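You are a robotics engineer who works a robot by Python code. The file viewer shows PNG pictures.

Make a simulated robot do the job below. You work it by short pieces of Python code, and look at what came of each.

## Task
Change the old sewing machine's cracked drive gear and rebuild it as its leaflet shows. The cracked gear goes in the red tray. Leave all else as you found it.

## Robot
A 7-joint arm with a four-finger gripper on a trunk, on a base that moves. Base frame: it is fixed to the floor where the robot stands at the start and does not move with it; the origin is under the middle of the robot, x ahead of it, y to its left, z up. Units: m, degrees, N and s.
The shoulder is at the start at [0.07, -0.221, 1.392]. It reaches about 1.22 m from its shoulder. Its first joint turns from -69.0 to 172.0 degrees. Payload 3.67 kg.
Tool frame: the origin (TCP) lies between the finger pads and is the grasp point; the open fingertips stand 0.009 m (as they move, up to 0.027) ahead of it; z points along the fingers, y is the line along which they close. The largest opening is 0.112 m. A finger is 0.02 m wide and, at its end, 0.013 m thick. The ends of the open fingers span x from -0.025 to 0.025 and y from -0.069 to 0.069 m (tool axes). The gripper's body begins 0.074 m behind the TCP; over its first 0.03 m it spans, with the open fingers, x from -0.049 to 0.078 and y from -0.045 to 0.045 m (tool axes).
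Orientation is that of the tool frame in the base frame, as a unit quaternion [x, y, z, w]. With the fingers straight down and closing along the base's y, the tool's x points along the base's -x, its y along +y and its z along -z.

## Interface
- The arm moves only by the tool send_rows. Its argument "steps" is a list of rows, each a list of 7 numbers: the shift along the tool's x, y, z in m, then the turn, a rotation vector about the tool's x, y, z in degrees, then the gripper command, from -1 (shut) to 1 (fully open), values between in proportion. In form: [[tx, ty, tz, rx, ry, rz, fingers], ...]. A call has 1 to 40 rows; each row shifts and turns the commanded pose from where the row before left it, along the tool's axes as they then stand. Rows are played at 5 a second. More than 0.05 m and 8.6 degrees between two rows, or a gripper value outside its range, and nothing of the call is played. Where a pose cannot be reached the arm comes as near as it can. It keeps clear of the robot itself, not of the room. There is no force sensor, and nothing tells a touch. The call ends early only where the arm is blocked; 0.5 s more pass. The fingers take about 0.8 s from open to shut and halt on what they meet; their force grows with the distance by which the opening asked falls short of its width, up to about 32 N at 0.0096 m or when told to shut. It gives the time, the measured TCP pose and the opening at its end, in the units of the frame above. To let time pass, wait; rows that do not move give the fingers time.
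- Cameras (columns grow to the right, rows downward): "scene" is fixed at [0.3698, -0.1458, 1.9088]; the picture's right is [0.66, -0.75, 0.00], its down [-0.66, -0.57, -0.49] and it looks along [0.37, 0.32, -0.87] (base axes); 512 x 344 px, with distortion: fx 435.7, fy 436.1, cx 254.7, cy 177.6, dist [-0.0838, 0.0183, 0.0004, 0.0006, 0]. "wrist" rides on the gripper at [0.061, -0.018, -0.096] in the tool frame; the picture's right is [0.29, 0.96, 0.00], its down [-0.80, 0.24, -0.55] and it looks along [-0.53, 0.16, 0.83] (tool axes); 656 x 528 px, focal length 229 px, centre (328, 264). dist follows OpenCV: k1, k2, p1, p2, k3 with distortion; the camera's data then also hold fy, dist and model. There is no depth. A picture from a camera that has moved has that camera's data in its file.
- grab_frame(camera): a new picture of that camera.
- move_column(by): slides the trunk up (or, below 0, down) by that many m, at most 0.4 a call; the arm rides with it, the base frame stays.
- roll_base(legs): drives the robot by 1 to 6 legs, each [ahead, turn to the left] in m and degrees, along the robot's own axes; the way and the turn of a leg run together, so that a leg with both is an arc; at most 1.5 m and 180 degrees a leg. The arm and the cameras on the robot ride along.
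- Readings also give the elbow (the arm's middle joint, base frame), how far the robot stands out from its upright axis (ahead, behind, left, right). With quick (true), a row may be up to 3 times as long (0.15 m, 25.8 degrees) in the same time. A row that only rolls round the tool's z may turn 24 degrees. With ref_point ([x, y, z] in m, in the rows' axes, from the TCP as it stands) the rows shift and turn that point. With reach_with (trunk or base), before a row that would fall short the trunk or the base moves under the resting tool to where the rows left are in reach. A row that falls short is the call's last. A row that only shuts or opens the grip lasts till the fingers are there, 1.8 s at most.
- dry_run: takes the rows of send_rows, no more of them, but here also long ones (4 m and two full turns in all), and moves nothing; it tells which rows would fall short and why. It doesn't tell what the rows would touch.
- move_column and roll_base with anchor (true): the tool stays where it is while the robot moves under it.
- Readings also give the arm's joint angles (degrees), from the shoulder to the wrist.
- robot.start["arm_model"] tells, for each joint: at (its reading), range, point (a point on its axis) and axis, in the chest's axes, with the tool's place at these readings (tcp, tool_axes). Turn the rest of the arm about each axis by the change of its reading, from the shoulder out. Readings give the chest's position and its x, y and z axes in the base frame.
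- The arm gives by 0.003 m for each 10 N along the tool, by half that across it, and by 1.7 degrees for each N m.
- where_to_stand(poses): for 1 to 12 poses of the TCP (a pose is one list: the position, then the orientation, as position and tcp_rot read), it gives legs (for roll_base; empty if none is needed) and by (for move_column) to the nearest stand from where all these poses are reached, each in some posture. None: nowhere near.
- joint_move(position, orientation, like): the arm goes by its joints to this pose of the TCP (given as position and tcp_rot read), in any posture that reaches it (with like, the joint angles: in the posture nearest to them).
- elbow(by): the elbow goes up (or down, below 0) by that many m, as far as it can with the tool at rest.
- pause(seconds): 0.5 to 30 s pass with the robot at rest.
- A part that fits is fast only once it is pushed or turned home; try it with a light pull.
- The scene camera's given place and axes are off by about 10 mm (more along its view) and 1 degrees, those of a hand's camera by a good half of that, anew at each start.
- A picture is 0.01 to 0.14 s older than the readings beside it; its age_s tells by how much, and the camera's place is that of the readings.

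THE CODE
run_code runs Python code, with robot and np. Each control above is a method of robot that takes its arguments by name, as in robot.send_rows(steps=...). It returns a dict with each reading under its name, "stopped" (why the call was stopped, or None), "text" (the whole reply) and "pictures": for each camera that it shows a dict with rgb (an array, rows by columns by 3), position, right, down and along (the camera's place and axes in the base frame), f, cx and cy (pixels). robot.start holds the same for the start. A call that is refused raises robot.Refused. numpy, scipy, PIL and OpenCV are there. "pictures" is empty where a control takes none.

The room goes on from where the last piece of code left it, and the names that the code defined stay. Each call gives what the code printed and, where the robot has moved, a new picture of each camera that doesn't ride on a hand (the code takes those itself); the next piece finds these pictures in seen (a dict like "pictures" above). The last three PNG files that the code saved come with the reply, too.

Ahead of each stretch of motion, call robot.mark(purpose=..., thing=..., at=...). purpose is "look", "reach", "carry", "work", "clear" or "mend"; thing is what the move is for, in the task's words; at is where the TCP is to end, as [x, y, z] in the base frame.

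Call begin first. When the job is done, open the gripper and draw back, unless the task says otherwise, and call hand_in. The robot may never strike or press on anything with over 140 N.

Request:
begin()

```text
The code runs in /workdir/runs/start0.
clock: 0.0
position: [0.1246, 0.3262, 1.066]
tcp_rot: [0.001, 1.0, -0.001, 0.0]
gripper_width: 0.1121
joint angles: [62.2, -23.5, 81.8, 120.6, 69.5, 105.5, -36.8]
elbow: [0.4774, 0.0226, 1.172]
trunk travel left (down, up): [-0.84, 0.0]
robot x, y, heading: [0.0027, 0.0001, -0.1]
stands out: [0.573, 0.28, 0.404, 0.31]
chest position: [-0.0003, 0.0003, 1.3912]
chest axes: [[1.0, 0.0, -0.0001], [0.0, 1.0, 0.0], [0.0001, 0.0, 1.0]]
at 0 s; pictures: scene
```

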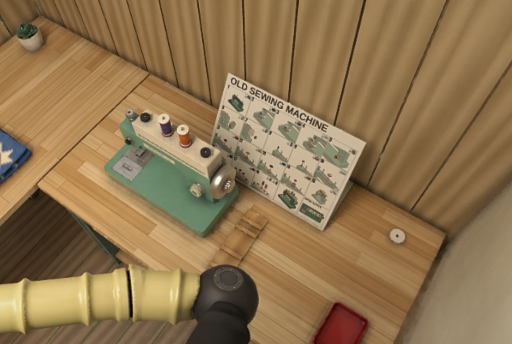

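```python
from PIL import Image
import cv2
print(robot.start.keys())
print(robot.start['text'])
print(robot.start['arm_model'])
p=robot.start['pictures']['scene']
print({k:v for k,v in p.items() if k!='rgb'})
im=Image.fromarray(p['rgb']); im.resize((1536,1032),Image.LANCZOS).save('s0.png')
w=robot.grab_frame(camera='wrist')
print(w['text'])
pw=w['pictures']['wrist']
print({k:v for k,v in pw.items() if k!='rgb'})
Image.fromarray(pw['rgb']).save('w0.png')
```

```text
dict_keys(['stopped', 'text', 'clock', 'position', 'tcp_rot', 'gripper_width', 'joint angles', 'elbow', 'trunk travel left (down, up)', 'robot x, y, heading', 'stands out', 'chest position', 'chest axes', 'pictures', 'arm_model'])
clock: 0.0
position: [0.1246, 0.3262, 1.066]
tcp_rot: [0.001, 1.0, -0.001, 0.0]
gripper_width: 0.1121
joint angles: [62.2, -23.5, 81.8, 120.6, 69.5, 105.5, -36.8]
elbow: [0.4774, 0.0226, 1.172]
trunk travel left (down, up): [-0.84, 0.0]
robot x, y, heading: [0.0027, 0.0001, -0.1]
stands out: [0.573, 0.28, 0.404, 0.31]
chest position: [-0.0003, 0.0003, 1.3912]
chest axes: [[1.0, 0.0, -0.0001], [0.0, 1.0, 0.0], [0.0001, 0.0, 1.0]]
{'at': [62.25, -23.49, 81.82, 120.6, 69.5, 105.51, -36.8], 'range': [[-66.0, 170.0], [-23.0, 147.0], [-147.0, 147.0], [2.0, 144.0], [-164.0, 164.0], [-115.0, 115.0], [-172.0, 172.0]], 'point': [[0.0698, -0.1362, 0.0001], [0.0698, -0.2215, 0.0001], [0.1965, -0.1594, -0.0665], [0.4767, 0.0189, -0.2198], [0.3762, 0.1372, -0.1912], [0.1246, 0.3261, -0.104], [0.1246, 0.326, -0.159]], 'axis': [[0.0, -1.0, 0.0], [-0.4656, 0.0, -0.885], [0.8117, 0.3986, -0.427], [0.4107, 0.1304, 0.9024], [-0.7707, 0.5785, 0.2671], [-0.6002, -0.7999, 0.0007], [-0.0001, -0.0008, -1.0]], 'slides': [False, False, False, False, False, False, False], 'tcp': [0.1246, 0.3259, -0.3255], 'tool_axes':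 [[-1.0, 0.0015, 0.0001], [0.0015, 1.0, -0.0008], [-0.0001, -0.0008, -1.0]]}
{'position': array([ 0.3698, -0.1458,  1.9088]), 'right': array([ 0.6579, -0.7531,  0.    ]), 'down': array([-0.6581, -0.5749, -0.4861]), 'along': array([ 0.3661,  0.3198, -0.8739]), 'f': 435.7, 'cx': 254.7, 'cy': 177.6, 'fy': 436.1, 'dist': array([-0.0838,  0.0183,  0.0004,  0.0006,  0.    ]), 'model': 'radial', 'age_s': 0.138}
taken
{'position': array([0.064 , 0.3081, 1.1626]), 'right': array([-2.863e-01,  9.581e-01,  2.000e-04]), 'down': array([0.7984, 0.2384, 0.5529]), 'along': array([ 0.5298,  0.1584, -0.8332]), 'f': 229.2, 'cx': 328.0, 'cy': 264.0, 'age_s': 0.141}
at 0 s; pictures: s0.png, w0.png
```

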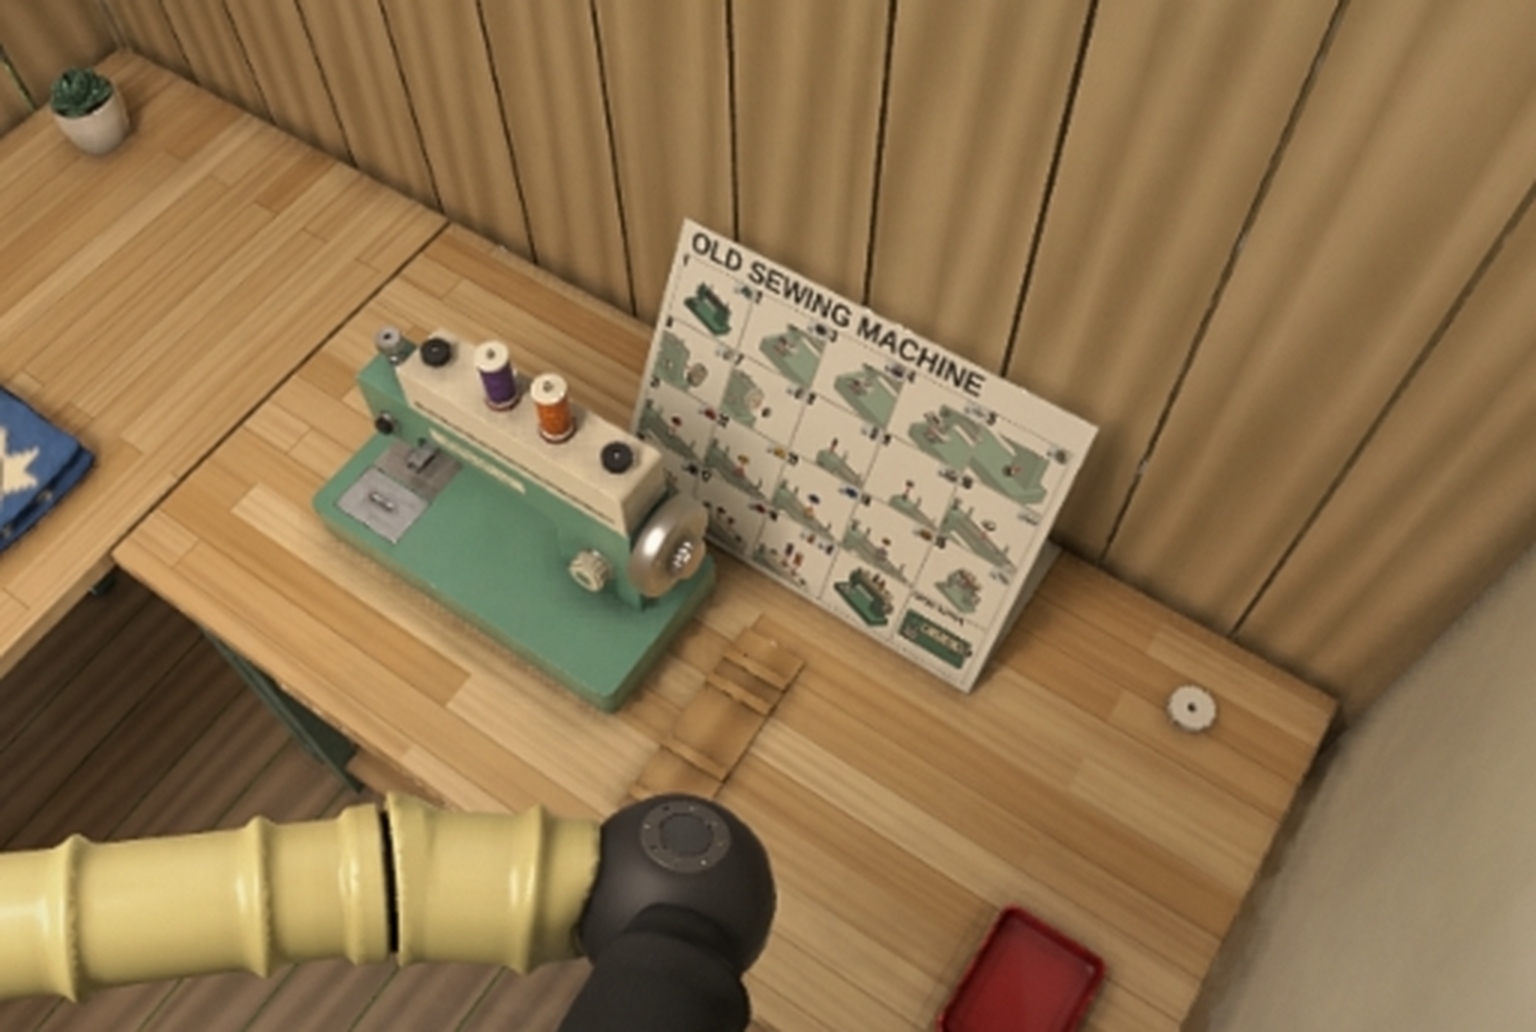

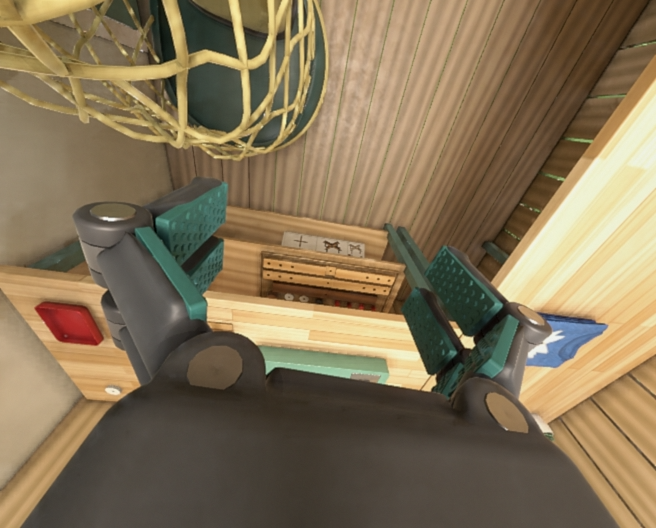

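```python
from scipy.spatial.transform import Rotation as R
def ray(p,u,v):
    if 'dist' in p:
        K=np.array([[p['f'],0,p['cx']],[0,p.get('fy',p['f']),p['cy']],[0,0,1]])
        x,y=cv2.undistortPoints(np.array([[[u,v]]],float),K,np.array(p['dist']))[0,0]
    else:
        x,y=(u-p['cx'])/p['f'],(v-p['cy'])/p['f']
    d=x*np.array(p['right'])+y*np.array(p['down'])+np.array(p['along'])
    return np.array(p['position']),d/np.linalg.norm(d)
def onz(p,u,v,z):
    o,d=ray(p,u,v); return o+d*(z-o[2])/d[2]
def tri(*obs):
    A=np.zeros((3,3));b=np.zeros(3);rs=[]
    for p,u,v in obs:
        o,d=ray(p,u,v);M=np.eye(3)-np.outer(d,d);A+=M;b+=M@o;rs.append((o,M))
    X=np.linalg.solve(A,b)
    return X,[round(float(np.linalg.norm(M@(X-o))),4) for o,M in rs]
def proj(p,X):
    X=np.array(X,float)-p['position']
    c=np.array([X@p['right'],X@p['down'],X@p['along']])
    x,y=c[0]/c[2],c[1]/c[2]
    if 'dist' in p:
        k=p['dist'];r2=x*x+y*y;s=1+k[0]*r2+k[1]*r2*r2
        x,y=x*s+2*k[2]*x*y+k[3]*(r2+2*x*x),y*s+k[2]*(r2+2*y*y)+2*k[3]*x*y
    return np.array([p['cx']+p['f']*x,p['cy']+p.get('fy',p['f'])*y])
def crop(p,box,s,name,grid=0):
    im=Image.fromarray(p['rgb']).crop(box);im=im.resize((int(im.width*s),int(im.height*s)),Image.BICUBIC)
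    if grid:
        from PIL import ImageDraw
        d=ImageDraw.Draw(im)
        for u in range((box[0]//grid+1)*grid,box[2],grid):
            x=(u-box[0]+.5)*s;d.line([x,0,x,8],fill=(255,255,0));d.text((x+2,8),str(u),fill=(255,255,0))
            for v in range((box[1]//grid+1)*grid,box[3],grid):
                y=(v-box[1]+.5)*s;d.ellipse([x-1,y-1,x+1,y+1],fill=(0,255,255))
        for v in range((box[1]//grid+1)*grid,box[3],grid):
            y=(v-box[1]+.5)*s;d.line([0,y,8,y],fill=(255,255,0));d.text((10,y-5),str(v),fill=(255,255,0))
    im.save(name)
np.set_printoptions(precision=4,suppress=True)
S0=p;W0=pw
print(tri((p,397,236),(pw,112.5,391)))
print(tri((p,446,235),(pw,84,399)))
for z in (0.72,0.76):
  print(z)
  for n,(u,v) in dict(gear=(397,236),tray=(340,328),cornerFR=(446,235),cornerFL=(149,74),cornerNL=(38,184),leafBR=(323,230),bedNR=(203,237),bedNL=(105,175),rack=(243,235)).items():
    print(n,onz(p,u,v,z))
crop(p,(200,60,380,240),7,'a.png')
crop(pw,(200,200,450,400),5,'b.png')
crop(p,(90,90,280,270),6,'c.png')
```

```text
(array([ 0.9721, -0.1469,  0.7732]), [0.008, 0.008])
(array([ 1.0684, -0.2541,  0.7688]), [0.0064, 0.0064])
0.72
gear [ 0.9949 -0.1537  0.72  ]
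tray [ 0.6736 -0.1802  0.72  ]
cornerFR [ 1.0937 -0.2639  0.72  ]
cornerFL [0.9394 0.8628 0.72  ]
cornerNL [0.3994 0.7905 0.72  ]
leafBR [0.8673 0.0227 0.72  ]
bedNR [0.62   0.2726 0.72  ]
bedNL [0.5632 0.6524 0.72  ]
rack [0.7014 0.1892 0.72  ]
0.76
gear [ 0.9739 -0.1535  0.76  ]
tray [ 0.6633 -0.179   0.76  ]
cornerFR [ 1.0693 -0.2599  0.76  ]
cornerFL [0.9202 0.8288 0.76  ]
cornerNL [0.3984 0.759  0.76  ]
leafBR [0.8506 0.017  0.76  ]
bedNR [0.6116 0.2585 0.76  ]
bedNL [0.5567 0.6255 0.76  ]
rack [0.6903 0.1779 0.76  ]
at 0 s; pictures: a.png, b.png, c.png
```

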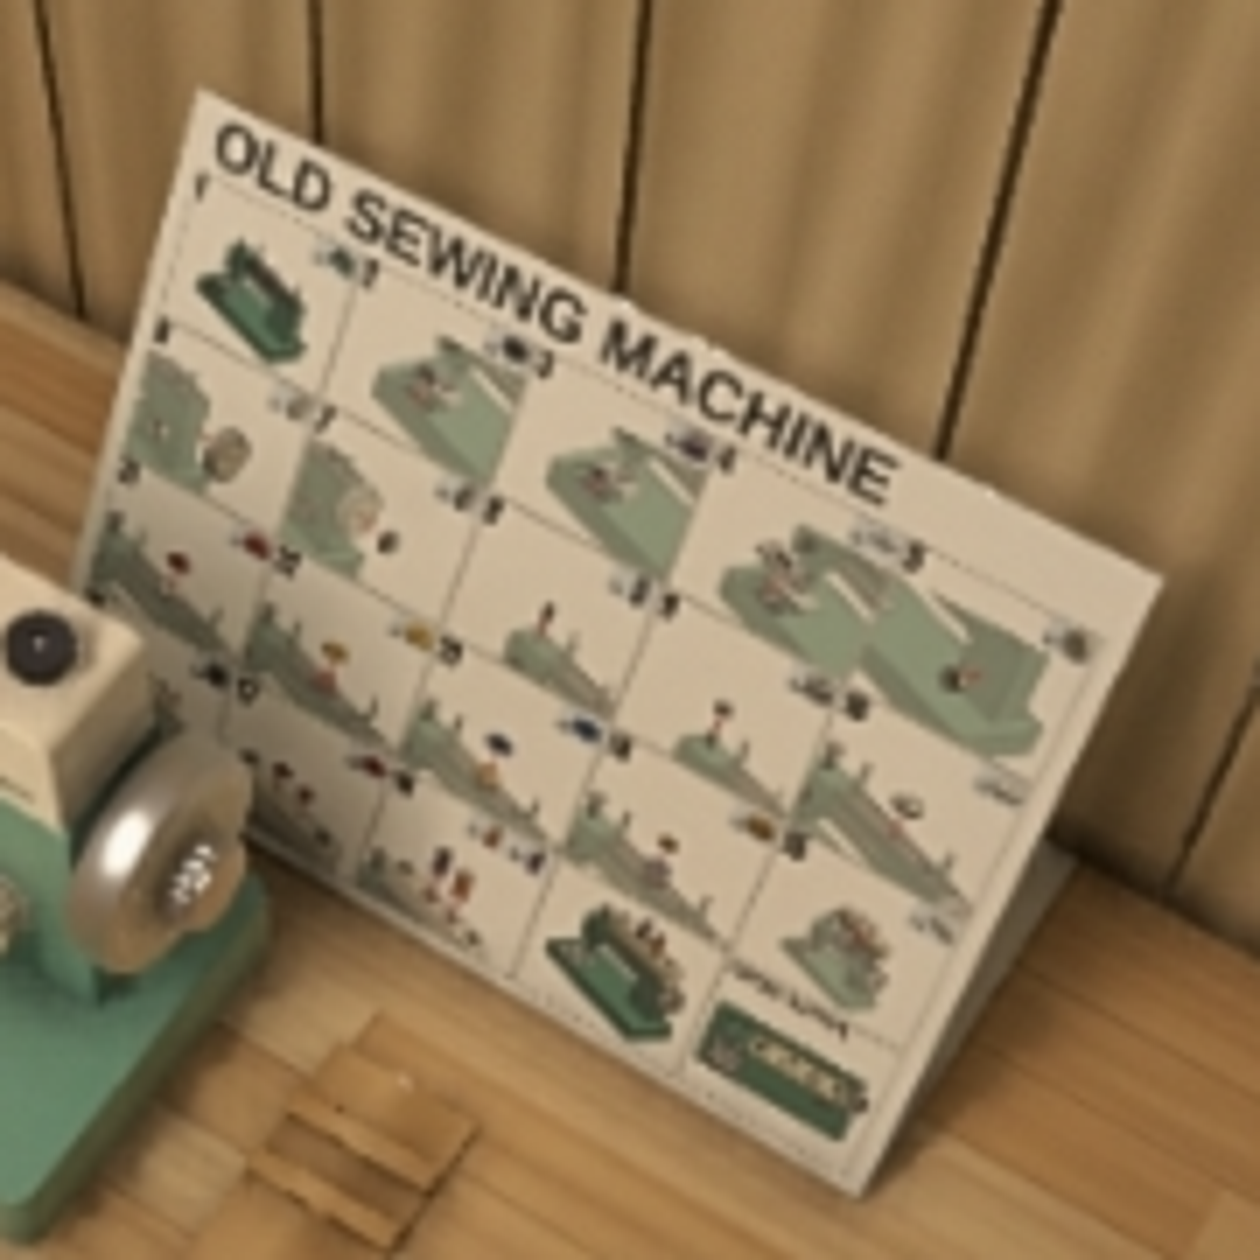

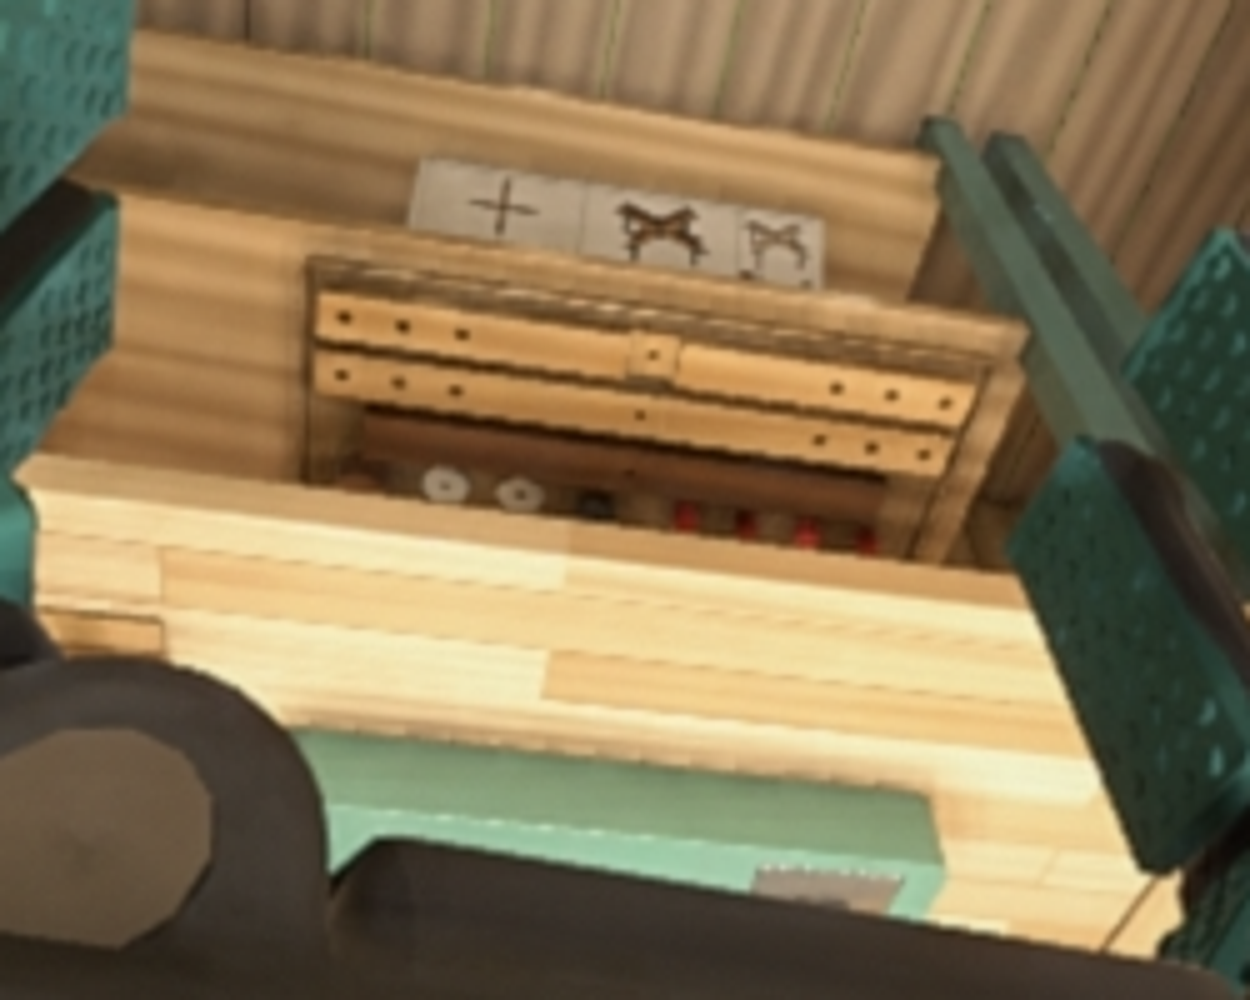

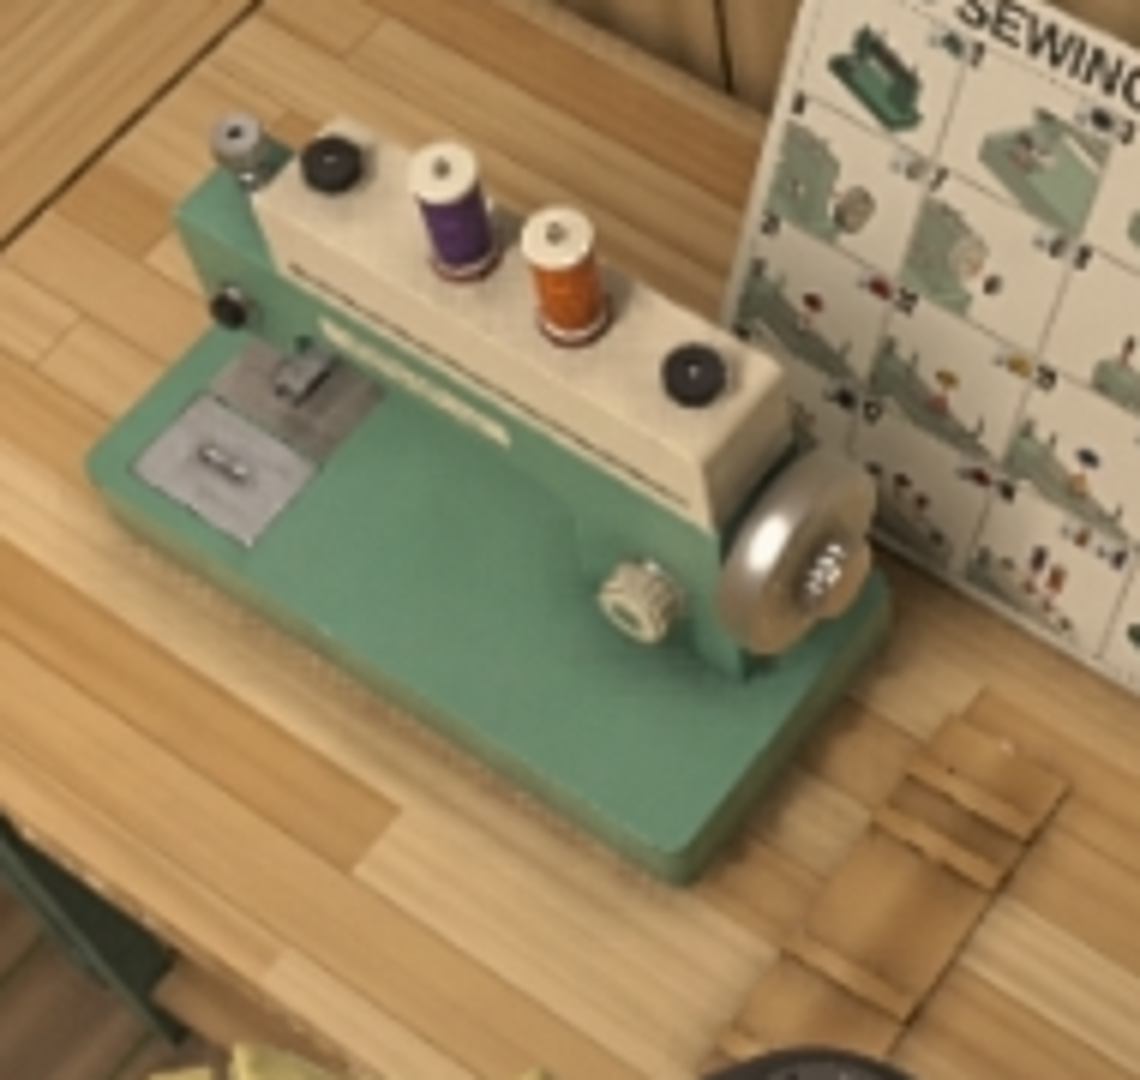

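```python
from scipy.optimize import least_squares
BR=onz(S0,323,230.7,0.76)
def leaf(x):
    yaw,lean,Wd,H=x
    e=np.array([-np.sin(yaw),np.cos(yaw),0]);f=np.array([np.cos(yaw),np.sin(yaw),0]);up=f*np.sin(lean)+np.array([0,0,np.cos(lean)])
    return BR+H*up,BR+H*up+Wd*e,BR+Wd*e,e,up
def res(x):
    TR,TL,BL,e,up=leaf(x)
    a=proj(S0,TL);b=proj(S0,BL);q=np.array([211,143.]);d=(b-a)/np.linalg.norm(b-a)
    c=proj(S0,BR);d2=(b-c)/np.linalg.norm(b-c);q2=np.array([237,180.5])
    return np.r_[proj(S0,TR)-[366,142.5],a-[228.3,72.7],d[0]*(q-a)[1]-d[1]*(q-a)[0],d2[0]*(q2-c)[1]-d2[1]*(q2-c)[0]]
r=least_squares(res,[0.14,0.3,0.45,0.35]);print(np.degrees(r.x[:2]),r.x[2:],r.fun);print(BR,leaf(r.x))
LF=r.x
for z in (0.95,0.98,1.01,1.04):
    print(z,[onz(S0,u,v,z) for u,v in [(145.2,117.3),(205.7,152.3),(164,118.3),(183,129.5)]])
for n,(u,v) in dict(bedNR=(203.5,231.7),bedNL=(104,167),bedFR=(238.5,190)).items(): print(n,onz(S0,u,v,0.79))
def quat(yaw,pitch=0):
    # yaw 0 : start orientation (tool x toward -x); pitch>0 : fingers lean forward
    return (R.from_euler('z',yaw,degrees=True)*R.from_euler('y',-pitch,degrees=True)*R.from_quat([0,1,0,0]))
ps=[[0.66,0.52,0.98],[0.66,0.52,1.15],[0.68,0.3,0.98],[0.97,-0.15,0.77],[0.66,-0.18,0.79],[0.6,0.05,0.77]]
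for yw in (8,98,-82):
    print(yw,robot.where_to_stand(poses=[list(a)+list(quat(yw).as_quat()) for a in ps])['text'])
```

```text
[ 7.932  27.6823] [0.4093 0.3055] [ 0.3829  0.1212 -0.1475  0.0295  0.1355  0.1199]
[0.8488 0.0157 0.76  ] (array([0.9894, 0.0353, 1.0305]), array([0.9329, 0.4407, 1.0305]), array([0.7924, 0.4211, 0.76  ]), array([-0.138 ,  0.9904,  0.    ]), array([0.4601, 0.0641, 0.8855]))
0.95 [array([0.7161, 0.5566, 0.95  ]), array([0.7442, 0.3508, 0.95  ]), array([0.7478, 0.5146, 0.95  ]), array([0.756 , 0.4479, 0.95  ])]
0.98 [array([0.7053, 0.5346, 0.98  ]), array([0.7325, 0.3353, 0.98  ]), array([0.736 , 0.4939, 0.98  ]), array([0.7439, 0.4294, 0.98  ])]
1.01 [array([0.6945, 0.5126, 1.01  ]), array([0.7208, 0.3198, 1.01  ]), array([0.7242, 0.4732, 1.01  ]), array([0.7318, 0.4108, 1.01  ])]
1.04 [array([0.6836, 0.4907, 1.04  ]), array([0.7091, 0.3042, 1.04  ]), array([0.7124, 0.4526, 1.04  ]), array([0.7197, 0.3922, 1.04  ])]
bedNR [0.6174 0.2578 0.79  ]
bedNL [0.5675 0.6294 0.79  ]
bedFR [0.7768 0.2719 0.79  ]
8 legs: [[0.0, 26.6], [0.1677, 0.0], [0.0, -26.6]]
by: -0.1
98 legs: [[0.0, 26.6], [0.1677, 0.0], [0.0, -26.6]]
by: -0.1
-82 legs: [[0.0, 26.6], [0.1677, 0.0], [0.0, -26.6]]
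by: -0.1
at 0 s; pictures: scene
```

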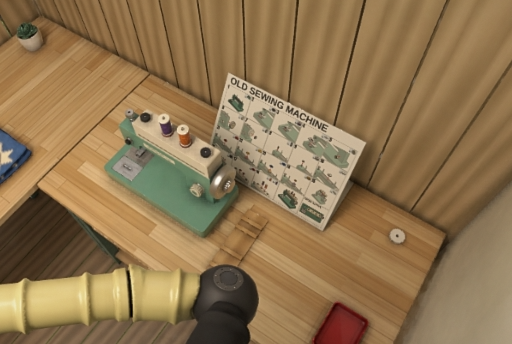

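```python
crop(W0,(0,0,656,528),2,'a.png',grid=40)
for u,v in [(167,150),(171,190),(160,100)]: print('floor',onz(W0,u,v,0))
for u,v in [(0,270),(100,282),(210,297),(400,320),(430,372),(500,280),(656,70),(10,297),(84,399)]: print('tab',onz(W0,u,v,0.76))
for u,v in [(446,235),(420,290),(398,343),(38,184),(150,266),(0,225)]: print('tabS',onz(S0,u,v,0.76))
AM=robot.start['arm_model']
def fk(q):
    Rm=np.eye(3);t=np.zeros(3);pts=[]
    for i in range(7):
        a=np.array(AM['axis'][i]);a=a/np.linalg.norm(a);pt=np.array(AM['point'][i])
        pts.append(Rm@pt+t)
        Ri=R.from_rotvec(a*np.radians(q[i]-AM['at'][i])).as_matrix()
        t=Rm@(pt-Ri@pt)+t;Rm=Rm@Ri
    return Rm@np.array(AM['tcp'])+t,Rm@np.array(AM['tool_axes']).T,pts
print(fk(AM['at']))
print([m for m in dir(robot) if not m.startswith('_')])
```

```text
floor [ 0.4141 -0.3561  0.    ]
floor [ 0.6019 -0.3524  0.    ]
floor [ 0.2233 -0.3678  0.    ]
tab [ 0.5361 -0.285   0.76  ]
tab [ 0.5111 -0.0874  0.76  ]
tab [0.4871 0.1476 0.76  ]
tab [0.4302 0.6066 0.76  ]
tab [0.6115 0.7983 0.76  ]
tab [0.2518 0.7612 0.76  ]
tab [-0.108  0.719  0.76 ]
tab [ 0.6205 -0.2989  0.76  ]
tab [ 1.0986 -0.2637  0.76  ]
tabS [ 1.0693 -0.2599  0.76  ]
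tabS [ 0.8831 -0.285   0.76  ]
tabS [ 0.7291 -0.3138  0.76  ]
tabS [0.3984 0.759  0.76  ]
tabS [0.4549 0.3085 0.76  ]
tabS [0.2412 0.732  0.76  ]
(array([ 0.1246,  0.3259, -0.3255]), array([[-1.    ,  0.0015, -0.0001],
       [ 0.0015,  1.    , -0.0008],
       [ 0.0001, -0.0008, -1.    ]]), [array([ 0.0698, -0.1362,  0.0001]), array([ 0.0698, -0.2215,  0.0001]), array([ 0.1965, -0.1594, -0.0665]), array([ 0.4767,  0.0189, -0.2198]), array([ 0.3762,  0.1372, -0.1912]), array([ 0.1246,  0.3261, -0.104 ]), array([ 0.1246,  0.326 , -0.159 ])])
['Refused', 'start']
at 0 s; pictures: a.png
```

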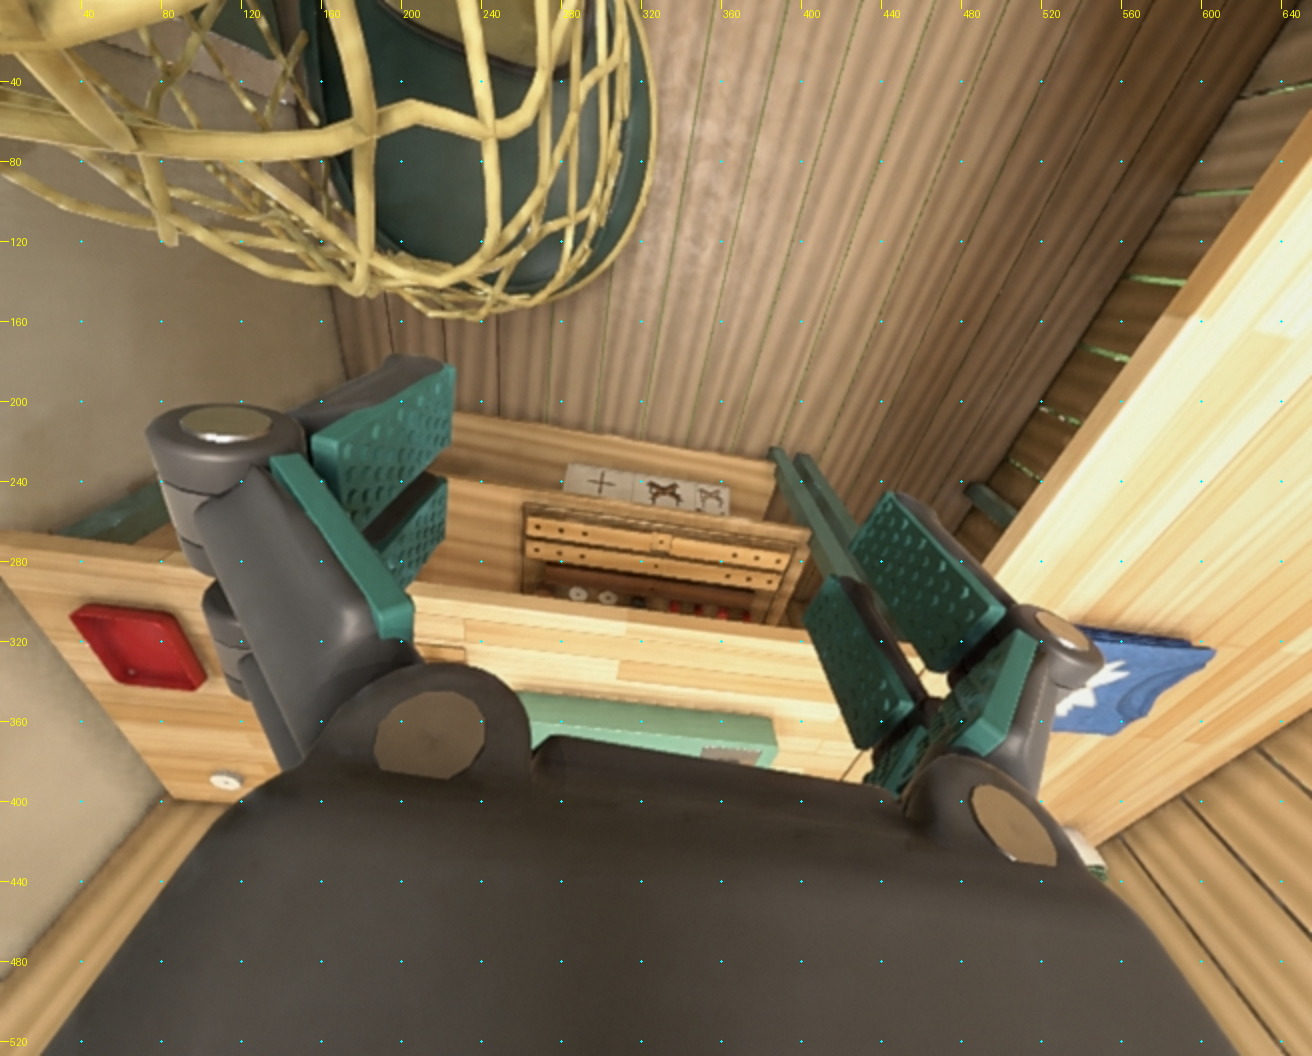

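```python
robot.mark(purpose="reach",thing="sewing machine",at=[0.20,0.53,1.066])
r=robot.roll_base(legs=[[0,57],[0.225,0],[0,-49]])
print(r['text'])
ST=r
```

```text
clock: 6.4
position: [0.2136, 0.5218, 1.0659]
tcp_rot: [-0.053, 0.999, -0.001, -0.001]
gripper_width: 0.1121
joint angles: [62.1, -23.4, 81.7, 120.6, 69.4, 105.5, -36.9]
elbow: [0.596, 0.2514, 1.1716]
trunk travel left (down, up): [-0.841, -0.001]
robot x, y, heading: [0.1238, 0.1821, 6.2]
stands out: [0.573, 0.28, 0.405, 0.309]
chest position: [0.1252, 0.1827, 1.3931]
chest axes: [[0.9941, 0.1082, -0.0001], [-0.1082, 0.9941, -0.0003], [0.0001, 0.0003, 1.0]]
at 6 s; pictures: scene
```

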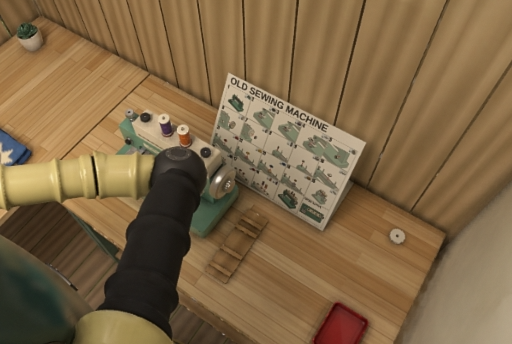

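```python
from scipy.spatial.transform import Slerp
S1=seen['scene']
def pose(r=None):
    r=r or ST
    return np.array(r['position'],float),R.from_quat(r['tcp_rot'])
# camera in tool frame (nominal)
P0,Q0=pose(robot.start)
CAMt=Q0.inv().apply(W0['position']-P0);CAMR=Q0.inv().as_matrix()@np.array([W0['right'],W0['down'],W0['along']]).T
print(CAMt,CAMR.T)
def camat(P,Q):
    M=Q.as_matrix()@CAMR
    return dict(position=P+Q.apply(CAMt),right=M[:,0],down=M[:,1],along=M[:,2],f=229.2,cx=328.,cy=264.)
def rows_to(way,P=None,Q=None,g=None,v=0.045,w=8.0,ease=True):
    """way: list of (pos,rot,grip[,v]); straight legs"""
    if P is None: P,Q=pose()
    if g is None: g=GR
    rows=[]
    for k,wp in enumerate(way):
        P1=np.array(wp[0],float);Q1=wp[1];g1=wp[2];vv=wp[3] if len(wp)>3 else v
        rv=(Q.inv()*Q1).as_rotvec(degrees=True);ang=np.linalg.norm(rv)
        n=max(1,int(np.ceil(max(np.linalg.norm(P1-P)/vv,ang/w)-1e-6)))
        Pa,Qa,ga=P.copy(),Q,g
        for i in range(1,n+1):
            Pn=Pa+(P1-Pa)*i/n;Qn=Qa*R.from_rotvec(rv*i/n,degrees=True)
            rows.append([float(x) for x in np.r_[Q.inv().apply(Pn-P),(Q.inv()*Qn).as_rotvec(degrees=True),ga+(g1-ga)*i/n]])
            P,Q=Pn,Qn
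        g=g1
    return rows
GR=1.0
mask=np.zeros((528,656),np.uint8)
cv2.fillPoly(mask,[np.array([(73,210),(195,177),(228,183),(222,280),(206,300),(208,328),(264,345),(270,368),(430,390),(402,310),(445,245),(550,315),(520,390),(620,528),(22,528),(135,385),(100,305)])],1)
TR,TL,BL,e_,up_=leaf(LF)
def panels(P,Q):
    c=camat(P,Q);out=[]
    for i in range(4):
        row=[]
        for j in range(5):
            X=TL-e_*LF[2]*(0.025+0.19*(j+.5))-up_*LF[3]*(0.11+0.217*(i+.5))
            a=proj(c,X);s=np.sqrt(abs(np.linalg.det(np.array([proj(c,X+e_*.001)-a,proj(c,X+up_*.001)-a]))))
            ok=15<a[0]<640 and 15<a[1]<510 and not mask[int(a[1]),int(a[0])]
            row.append('%4.2f(%3d,%3d)'%(s,a[0],a[1]) if ok else '  --(%3d,%3d)'%(a[0],a[1]))
        out.append(' '.join(row))
    print('cam',c['position']);print('\n'.join(out))
for P,yw,pt in [([0.80,0.15,1.04],8,60),([0.80,0.17,1.02],8,50),([0.80,0.20,1.07],8,55),([0.81,0.17,1.0],8,40)]:
    print(P,yw,pt);panels(np.array(P),quat(yw,pt))
rows=rows_to([([0.45,0.3,1.15],quat(8,25),1),([0.8,0.17,1.04],quat(8,55),1)])
d=robot.dry_run(steps=rows);print(len(rows),d)
```

```text
[ 0.0606 -0.0184 -0.0966] [[ 0.2882  0.9575 -0.0021]
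 [-0.7979  0.2389 -0.5534]
 [-0.5295  0.1611  0.8329]]
[0.8, 0.15, 1.04] 8 60
cam [0.6898 0.1159 1.0358]
0.75(493,243) 0.80(438,226) 0.86(379,208) 0.93(313,189) 1.00(240,167)
0.90(532,191) 0.97(472,170) 1.06(405,146) 1.15(331,120) 1.26(247, 90)
1.11(582,124) 1.21(515, 96) 1.33(440, 63) 1.47(355, 26)   --(258,-15)
  --(649, 34)   --(575, -6)   --(490,-52)   --(390,-107)   --(273,-172)
[0.8, 0.17, 1.02] 8 50
cam [0.6908 0.1361 1.0357]
  --(468,273) 0.79(412,258) 0.85(352,242) 0.91(285,224)   --(211,204)
0.83(495,223) 0.90(437,204) 0.97(372,184) 1.05(300,161) 1.14(219,135)
0.95(528,164) 1.03(466,140) 1.12(396,113) 1.23(317, 83) 1.35(229, 50)
1.10(568, 92) 1.20(501, 61) 1.32(425, 27)   --(339,-12)   --(240,-57)
[0.8, 0.2, 1.07] 8 55
cam [0.6898 0.1659 1.0758]
0.80(462,218) 0.86(405,200) 0.92(341,180) 1.00(271,158) 1.08(194,134)
0.94(494,161) 1.01(432,138) 1.10(362,112) 1.20(284, 83) 1.31(197, 51)
1.12(534, 90) 1.22(466, 60) 1.34(389, 25)   --(301,-13)   --(201,-57)
  --(586,  0)   --(511,-41)   --(424,-89)   --(324,-144)   --(207,-209)
[0.81, 0.17, 1.0] 8 40
cam [0.7052 0.1367 1.035 ]
  --(468,308) 0.82(410,294) 0.89(347,278) 0.96(276,261)   --(198,242)
0.82(489,255) 0.88(430,238) 0.95(364,219) 1.03(292,198) 1.12(210,174)
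0.87(513,198) 0.94(452,177) 1.02(384,154) 1.11(308,128) 1.22(224, 99)
0.94(538,136) 1.01(475,110) 1.10(406, 82) 1.21(327, 50)   --(238, 14)
17 {'stopped': None, 'text': 'would fall short: row 7, 8, 10 (row 7: joint 4, 6 at its end (1 is at the shoulder); short by 0.022 m and 2.0 degrees; another posture of the arm reaches the last pose; with reach_with the robot looks for a place from which the rows are in reach)', 'would fall short': 'row 7, 8, 10 (row 7: joint 4, 6 at its end (1 is at the shoulder); short by 0.022 m and 2.0 degrees; another posture of the arm reaches the last pose; with reach_with the robot looks for a place from which the rows are in reach)', 'pictures': {}}
at 6 s; pictures: scene
```

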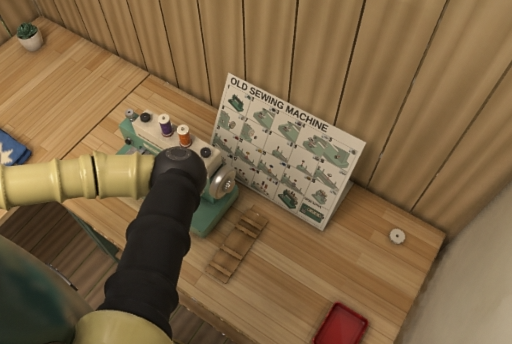

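```python
LO=np.array(AM['range'])[:,0];HI=np.array(AM['range'])[:,1]
def chest(r=None):
    r=r or ST
    return np.array(r['chest position']),np.array(r['chest axes']).T
def fkw(q,r=None):
    c,A=chest(r);t,M,pts=fk(q);return c+A@t,A@M,[c+A@x for x in pts]
def ikstep(q,P,Q,it=8):
    q=np.array(q,float)
    for _ in range(it):
        t,M,_p=fkw(q);e=np.r_[P-t,0.3*R.from_matrix(Q.as_matrix()@M.T).as_rotvec()]
        if np.linalg.norm(e)<1e-4:break
        J=np.zeros((6,7))
        for i in range(7):
            qq=q.copy();qq[i]+=0.01;t2,M2,_p=fkw(qq);J[:,i]=np.r_[t2-t,0.3*R.from_matrix(M2@M.T).as_rotvec()]/0.01
        dq=np.linalg.pinv(J)@e
        bad=((q+dq<LO-1)&(dq<0))|((q+dq>HI)&(dq>0))
        if bad.any():
            J[:,bad]=0;dq=np.linalg.pinv(J,rcond=1e-3)@e
        q=np.clip(q+dq,LO-1,HI)
    return q,np.linalg.norm(e)
def sim(rows,every=2,q=None,P=None,Q=None):
    q=ST['joint angles'] if q is None else q
    if P is None:P,Q=pose()
    for i,rw in enumerate(rows):
        P=P+Q.apply(rw[:3]);Q=Q*R.from_rotvec(rw[3:6],degrees=True)
        q,e=ikstep(q,P,Q)
        if i%every==0 or i==len(rows)-1: print(i+1,P.round(3),q.round(0),'elb',fkw(q)[2][3].round(2),round(e,3))
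    return q
rows=rows_to([([0.45,0.45,1.13],quat(8,10),1),([0.66,0.28,1.15],quat(8,30),1),([0.8,0.17,1.04],quat(8,45),1)])
sim(rows);print(robot.dry_run(steps=rows)['text'])
```

```text
1 [0.253 0.51  1.077] [ 64. -20.  84. 122.  70. 106. -39.] elb [0.62 0.23 1.18] 0.0
3 [0.332 0.486 1.098] [ 69. -13.  88. 125.  71. 108. -45.] elb [0.66 0.17 1.21] 0.0
5 [0.411 0.462 1.119] [ 73.  -6.  91. 127.  71. 108. -53.] elb [0.7  0.11 1.24] 0.0
7 [0.48  0.426 1.133] [ 76.   2.  93. 129.  69. 107. -59.] elb [0.72 0.04 1.27] 0.0
9 [0.54  0.377 1.139] [ 79.  11.  92. 132.  65. 106. -64.] elb [ 0.73 -0.03  1.29] 0.0
11 [0.6   0.329 1.144] [ 81.  19.  91. 135.  59. 103. -70.] elb [ 0.73 -0.11  1.31] 0.0
13 [0.66 0.28 1.15] [ 83.  28.  89. 136.  53.  99. -77.] elb [ 0.71 -0.19  1.33] 0.0
15 [0.716 0.236 1.106] [ 80.  35.  84. 134.  41.  92. -82.] elb [ 0.68 -0.25  1.32] 0.0
17 [0.772 0.192 1.062] [ 78.  42.  80. 131.  29.  84. -85.] elb [ 0.65 -0.3   1.3 ] 0.0
18 [0.8  0.17 1.04] [ 77.  44.  78. 128.  23.  80. -86.] elb [ 0.64 -0.32  1.29] 0.0
every row is in reach
at 6 s; pictures: scene
```

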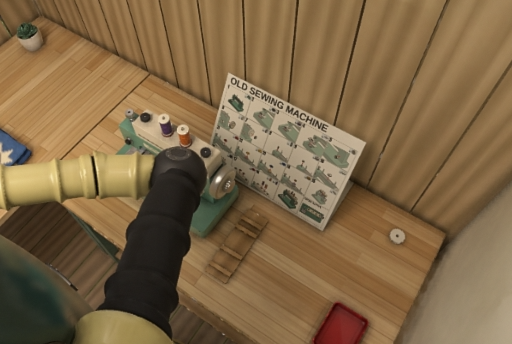

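```python
PICS={}
def go(way,**kw):
    global ST,GR,CMD
    rows=rows_to(way,**kw)
    return send(rows,way[-1][2])
def send(rows,g=None,**kw):
    global ST,GR
    for i in range(0,len(rows),40):
        r=robot.send_rows(steps=rows[i:i+40],**kw);ST=r
        if r['stopped']: print('STOPPED',r['stopped']);break
    GR=rows[-1][6]
    P,Q=pose()
    print('t',r['clock'],'P',P,'ypr',(Q*R.from_quat([0,1,0,0]).inv()).as_euler('ZYX',degrees=True).round(1),'w',r['gripper_width'],'q',r['joint angles'],'elb',r['elbow'],'chestz',r['chest position'][2])
    return r
def snap(name,save=True,s=2):
    r=robot.grab_frame(camera='wrist');p=r['pictures']['wrist'];p['P'],p['Q']=pose();p['w']=ST['gripper_width'];PICS[name]=p
    if save: crop(p,(0,0,656,528),s,'w.png',grid=40)
    return p
robot.mark(purpose="look",thing="leaflet",at=[0.8,0.17,1.04])
go([([0.42,0.46,1.12],quat(8,10),1),([0.58,0.37,1.14],quat(8,22),1)])
snap('m1');
```

```text
t 9.5 P [0.5802 0.368  1.1388] ypr [  7.9 -22.    0.1] w 0.1121 q [90.7, 13.5, 82.7, 131.5, 66.1, 94.0, -63.3] elb [0.7379, -0.059, 1.3967] chestz 1.3948
at 10 s; pictures: scene, w.png
```

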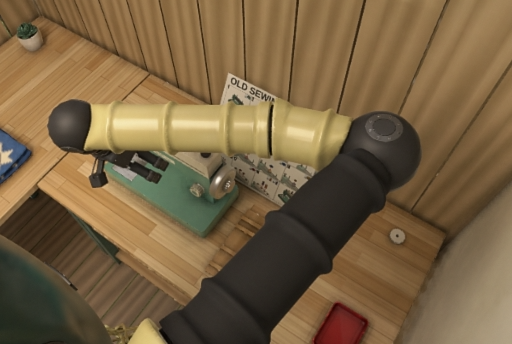

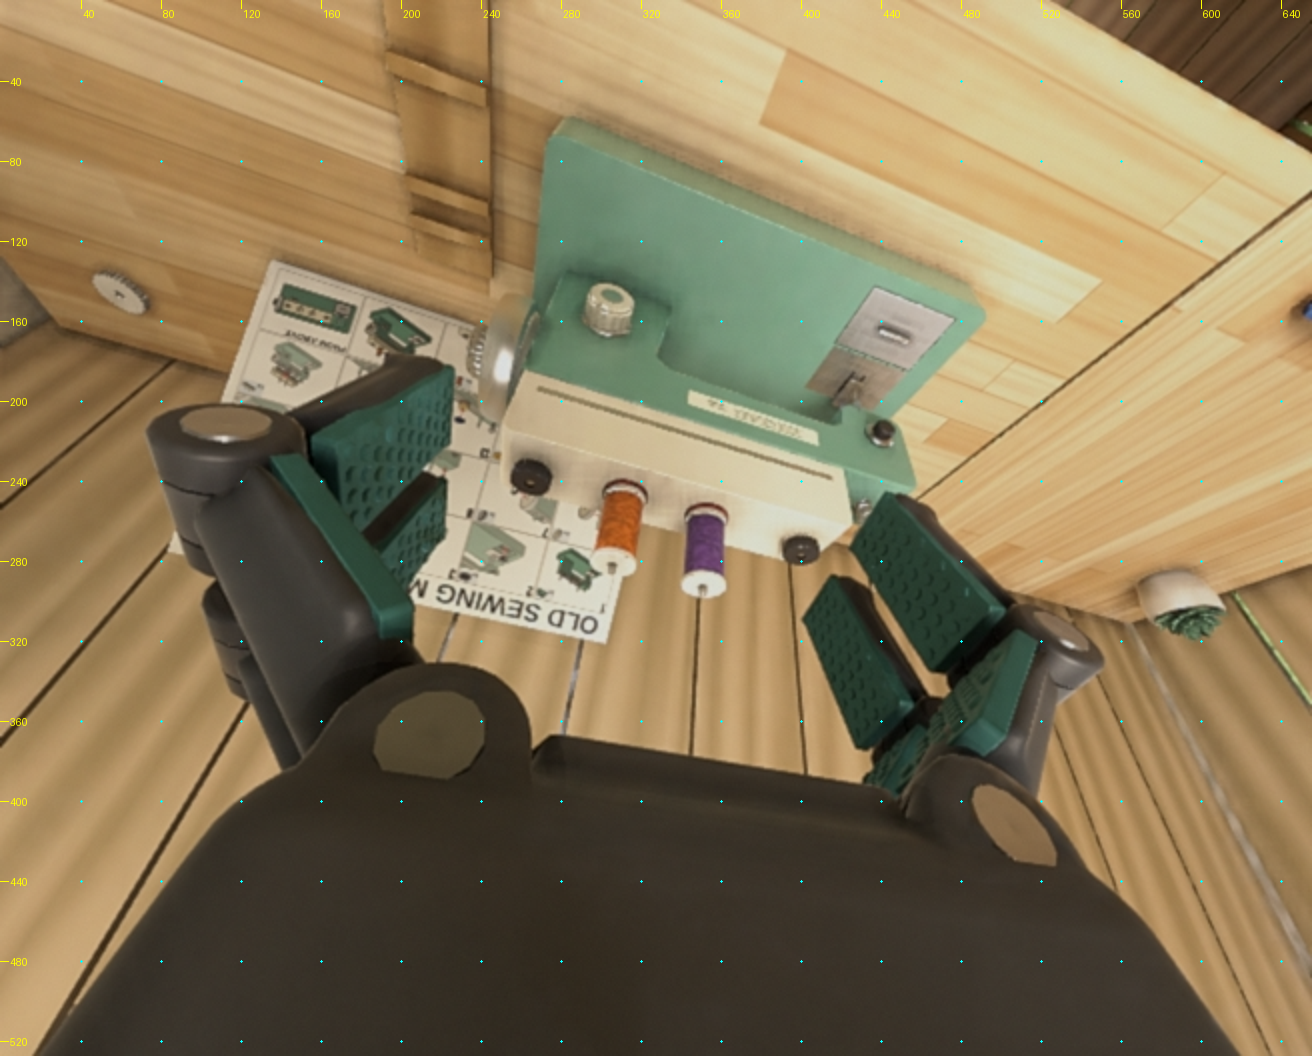

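```python
m1=PICS['m1']
for n,a,b in [('nutL',(145.2,117.3),(399.5,275)),('nutR',(205.7,152.3),(264.5,239)),('pinP',(163.7,117.5),(350.5,296)),('pinO',(182.5,128.5),(305,284.5)),('gear',(397,236),(59,146)),('leafBR',(323,230.7),(135,129.5)),('leafTL',(228.3,72.7),(302,320.5)),('slide',(127,166.5),(446,166))]:
    print(n,tri((S0,*a),(m1,*b)))
crop(m1,(220,120,480,320),5,'a.png',grid=20)
for P,yw,pt in [([0.80,0.20,1.04],8,40),([0.79,0.20,1.03],0,38),([0.80,0.21,1.06],0,40),([0.80,0.22,1.05],-8,40)]:
    print(P,yw,pt);panels(np.array(P),quat(yw,pt));sim(rows_to([(P,quat(yw,pt),1)]),20)
```

```text
nutL (array([0.6821, 0.4935, 1.0432]), [0.0043, 0.0043])
nutR (array([0.7234, 0.3249, 1.0197]), [0.0101, 0.0101])
pinP (array([0.698 , 0.4345, 1.0812]), [0.0066, 0.0066])
pinO (array([0.7095, 0.3828, 1.0755]), [0.0082, 0.0082])
gear (array([ 0.9801, -0.1494,  0.7659]), [0.0092, 0.0092])
leafBR (array([0.8589, 0.0206, 0.7603]), [0.0104, 0.0104])
leafTL (array([0.9346, 0.4468, 1.0315]), [0.0059, 0.0059])
slide (array([0.5828, 0.4866, 0.9472]), [0.009, 0.009])
[0.8, 0.2, 1.04] 8 40
cam [0.6952 0.1667 1.075 ]
  --(443,271) 0.81(387,256) 0.86(325,240) 0.93(257,222)   --(182,202)
0.80(463,220) 0.86(405,202) 0.92(341,182) 1.00(271,160) 1.08(193,135)
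0.85(484,164) 0.92(424,142) 0.99(359,118) 1.07(286, 92) 1.17(204, 62)
0.91(507,103) 0.98(445, 77) 1.07(378, 48) 1.16(302, 16)   --(217,-19)
1 [0.612 0.344 1.125] [ 91.  18.  80. 132.  61.  92. -66.] elb [ 0.73 -0.09  1.39] 0.0
7 [0.8  0.2  1.04] [ 88.  38.  67. 126.  33.  75. -79.] elb [ 0.68 -0.27  1.37] 0.0
[0.79, 0.2, 1.03] 0 38
cam [0.6828 0.1816 1.0688]
  --(463,284) 0.83(400,271) 0.84(336,258) 0.85(271,245)   --(205,231)
0.87(479,229) 0.88(414,215) 0.89(348,201) 0.90(281,187) 0.92(212,173)
0.91(497,170) 0.93(430,155) 0.94(361,140) 0.96(291,125) 0.97(220,110)
0.97(516,107) 0.98(446, 91) 1.00(375, 75) 1.01(303, 58) 1.03(229, 41)
1 [0.61  0.344 1.123] [ 90.  17.  80. 132.  62.  93. -65.] elb [ 0.73 -0.09  1.39] 0.0
7 [0.79 0.2  1.03] [ 88.  35.  68. 125.  36.  81. -72.] elb [ 0.69 -0.25  1.36] 0.0
[0.8, 0.21, 1.06] 0 40
cam [0.6915 0.1916 1.095 ]
0.84(464,252) 0.85(400,239) 0.86(336,225) 0.87(270,211)   --(204,197)
0.90(482,196) 0.91(416,181) 0.92(348,167) 0.93(280,152) 0.95(210,136)
0.96(502,134) 0.97(432,118) 0.99(362,102) 1.00(290, 86) 1.02(217, 69)
1.03(523, 66) 1.05(451, 48) 1.06(377, 31)   --(302, 13)   --(225, -4)
1 [0.612 0.345 1.128] [ 91.  17.  80. 132.  62.  93. -65.] elb [ 0.74 -0.09  1.4 ] 0.0
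7 [0.8  0.21 1.06] [ 90.  35.  69. 125.  37.  82. -72.] elb [ 0.69 -0.25  1.38] 0.0
[0.8, 0.22, 1.05] -8 40
cam [0.69   0.2169 1.085 ]
0.96(484,255) 0.91(411,244) 0.87(342,234) 0.83(277,224)   --(216,215)
1.03(501,192) 0.98(423,182) 0.93(351,174) 0.89(283,165) 0.85(219,158)
1.11(519,122) 1.06(437,114) 1.00(361,108) 0.95(289,101) 0.91(222, 95)
1.21(540, 44) 1.14(453, 39) 1.08(372, 35) 1.03(296, 31) 0.98(226, 27)
1 [0.612 0.347 1.126] [ 91.  17.  80. 131.  62.  94. -64.] elb [ 0.74 -0.09  1.39] 0.0
7 [0.8  0.22 1.05] [ 89.  31.  69. 123.  39.  88. -65.] elb [ 0.7  -0.21  1.37] 0.0
at 10 s; pictures: a.png
```

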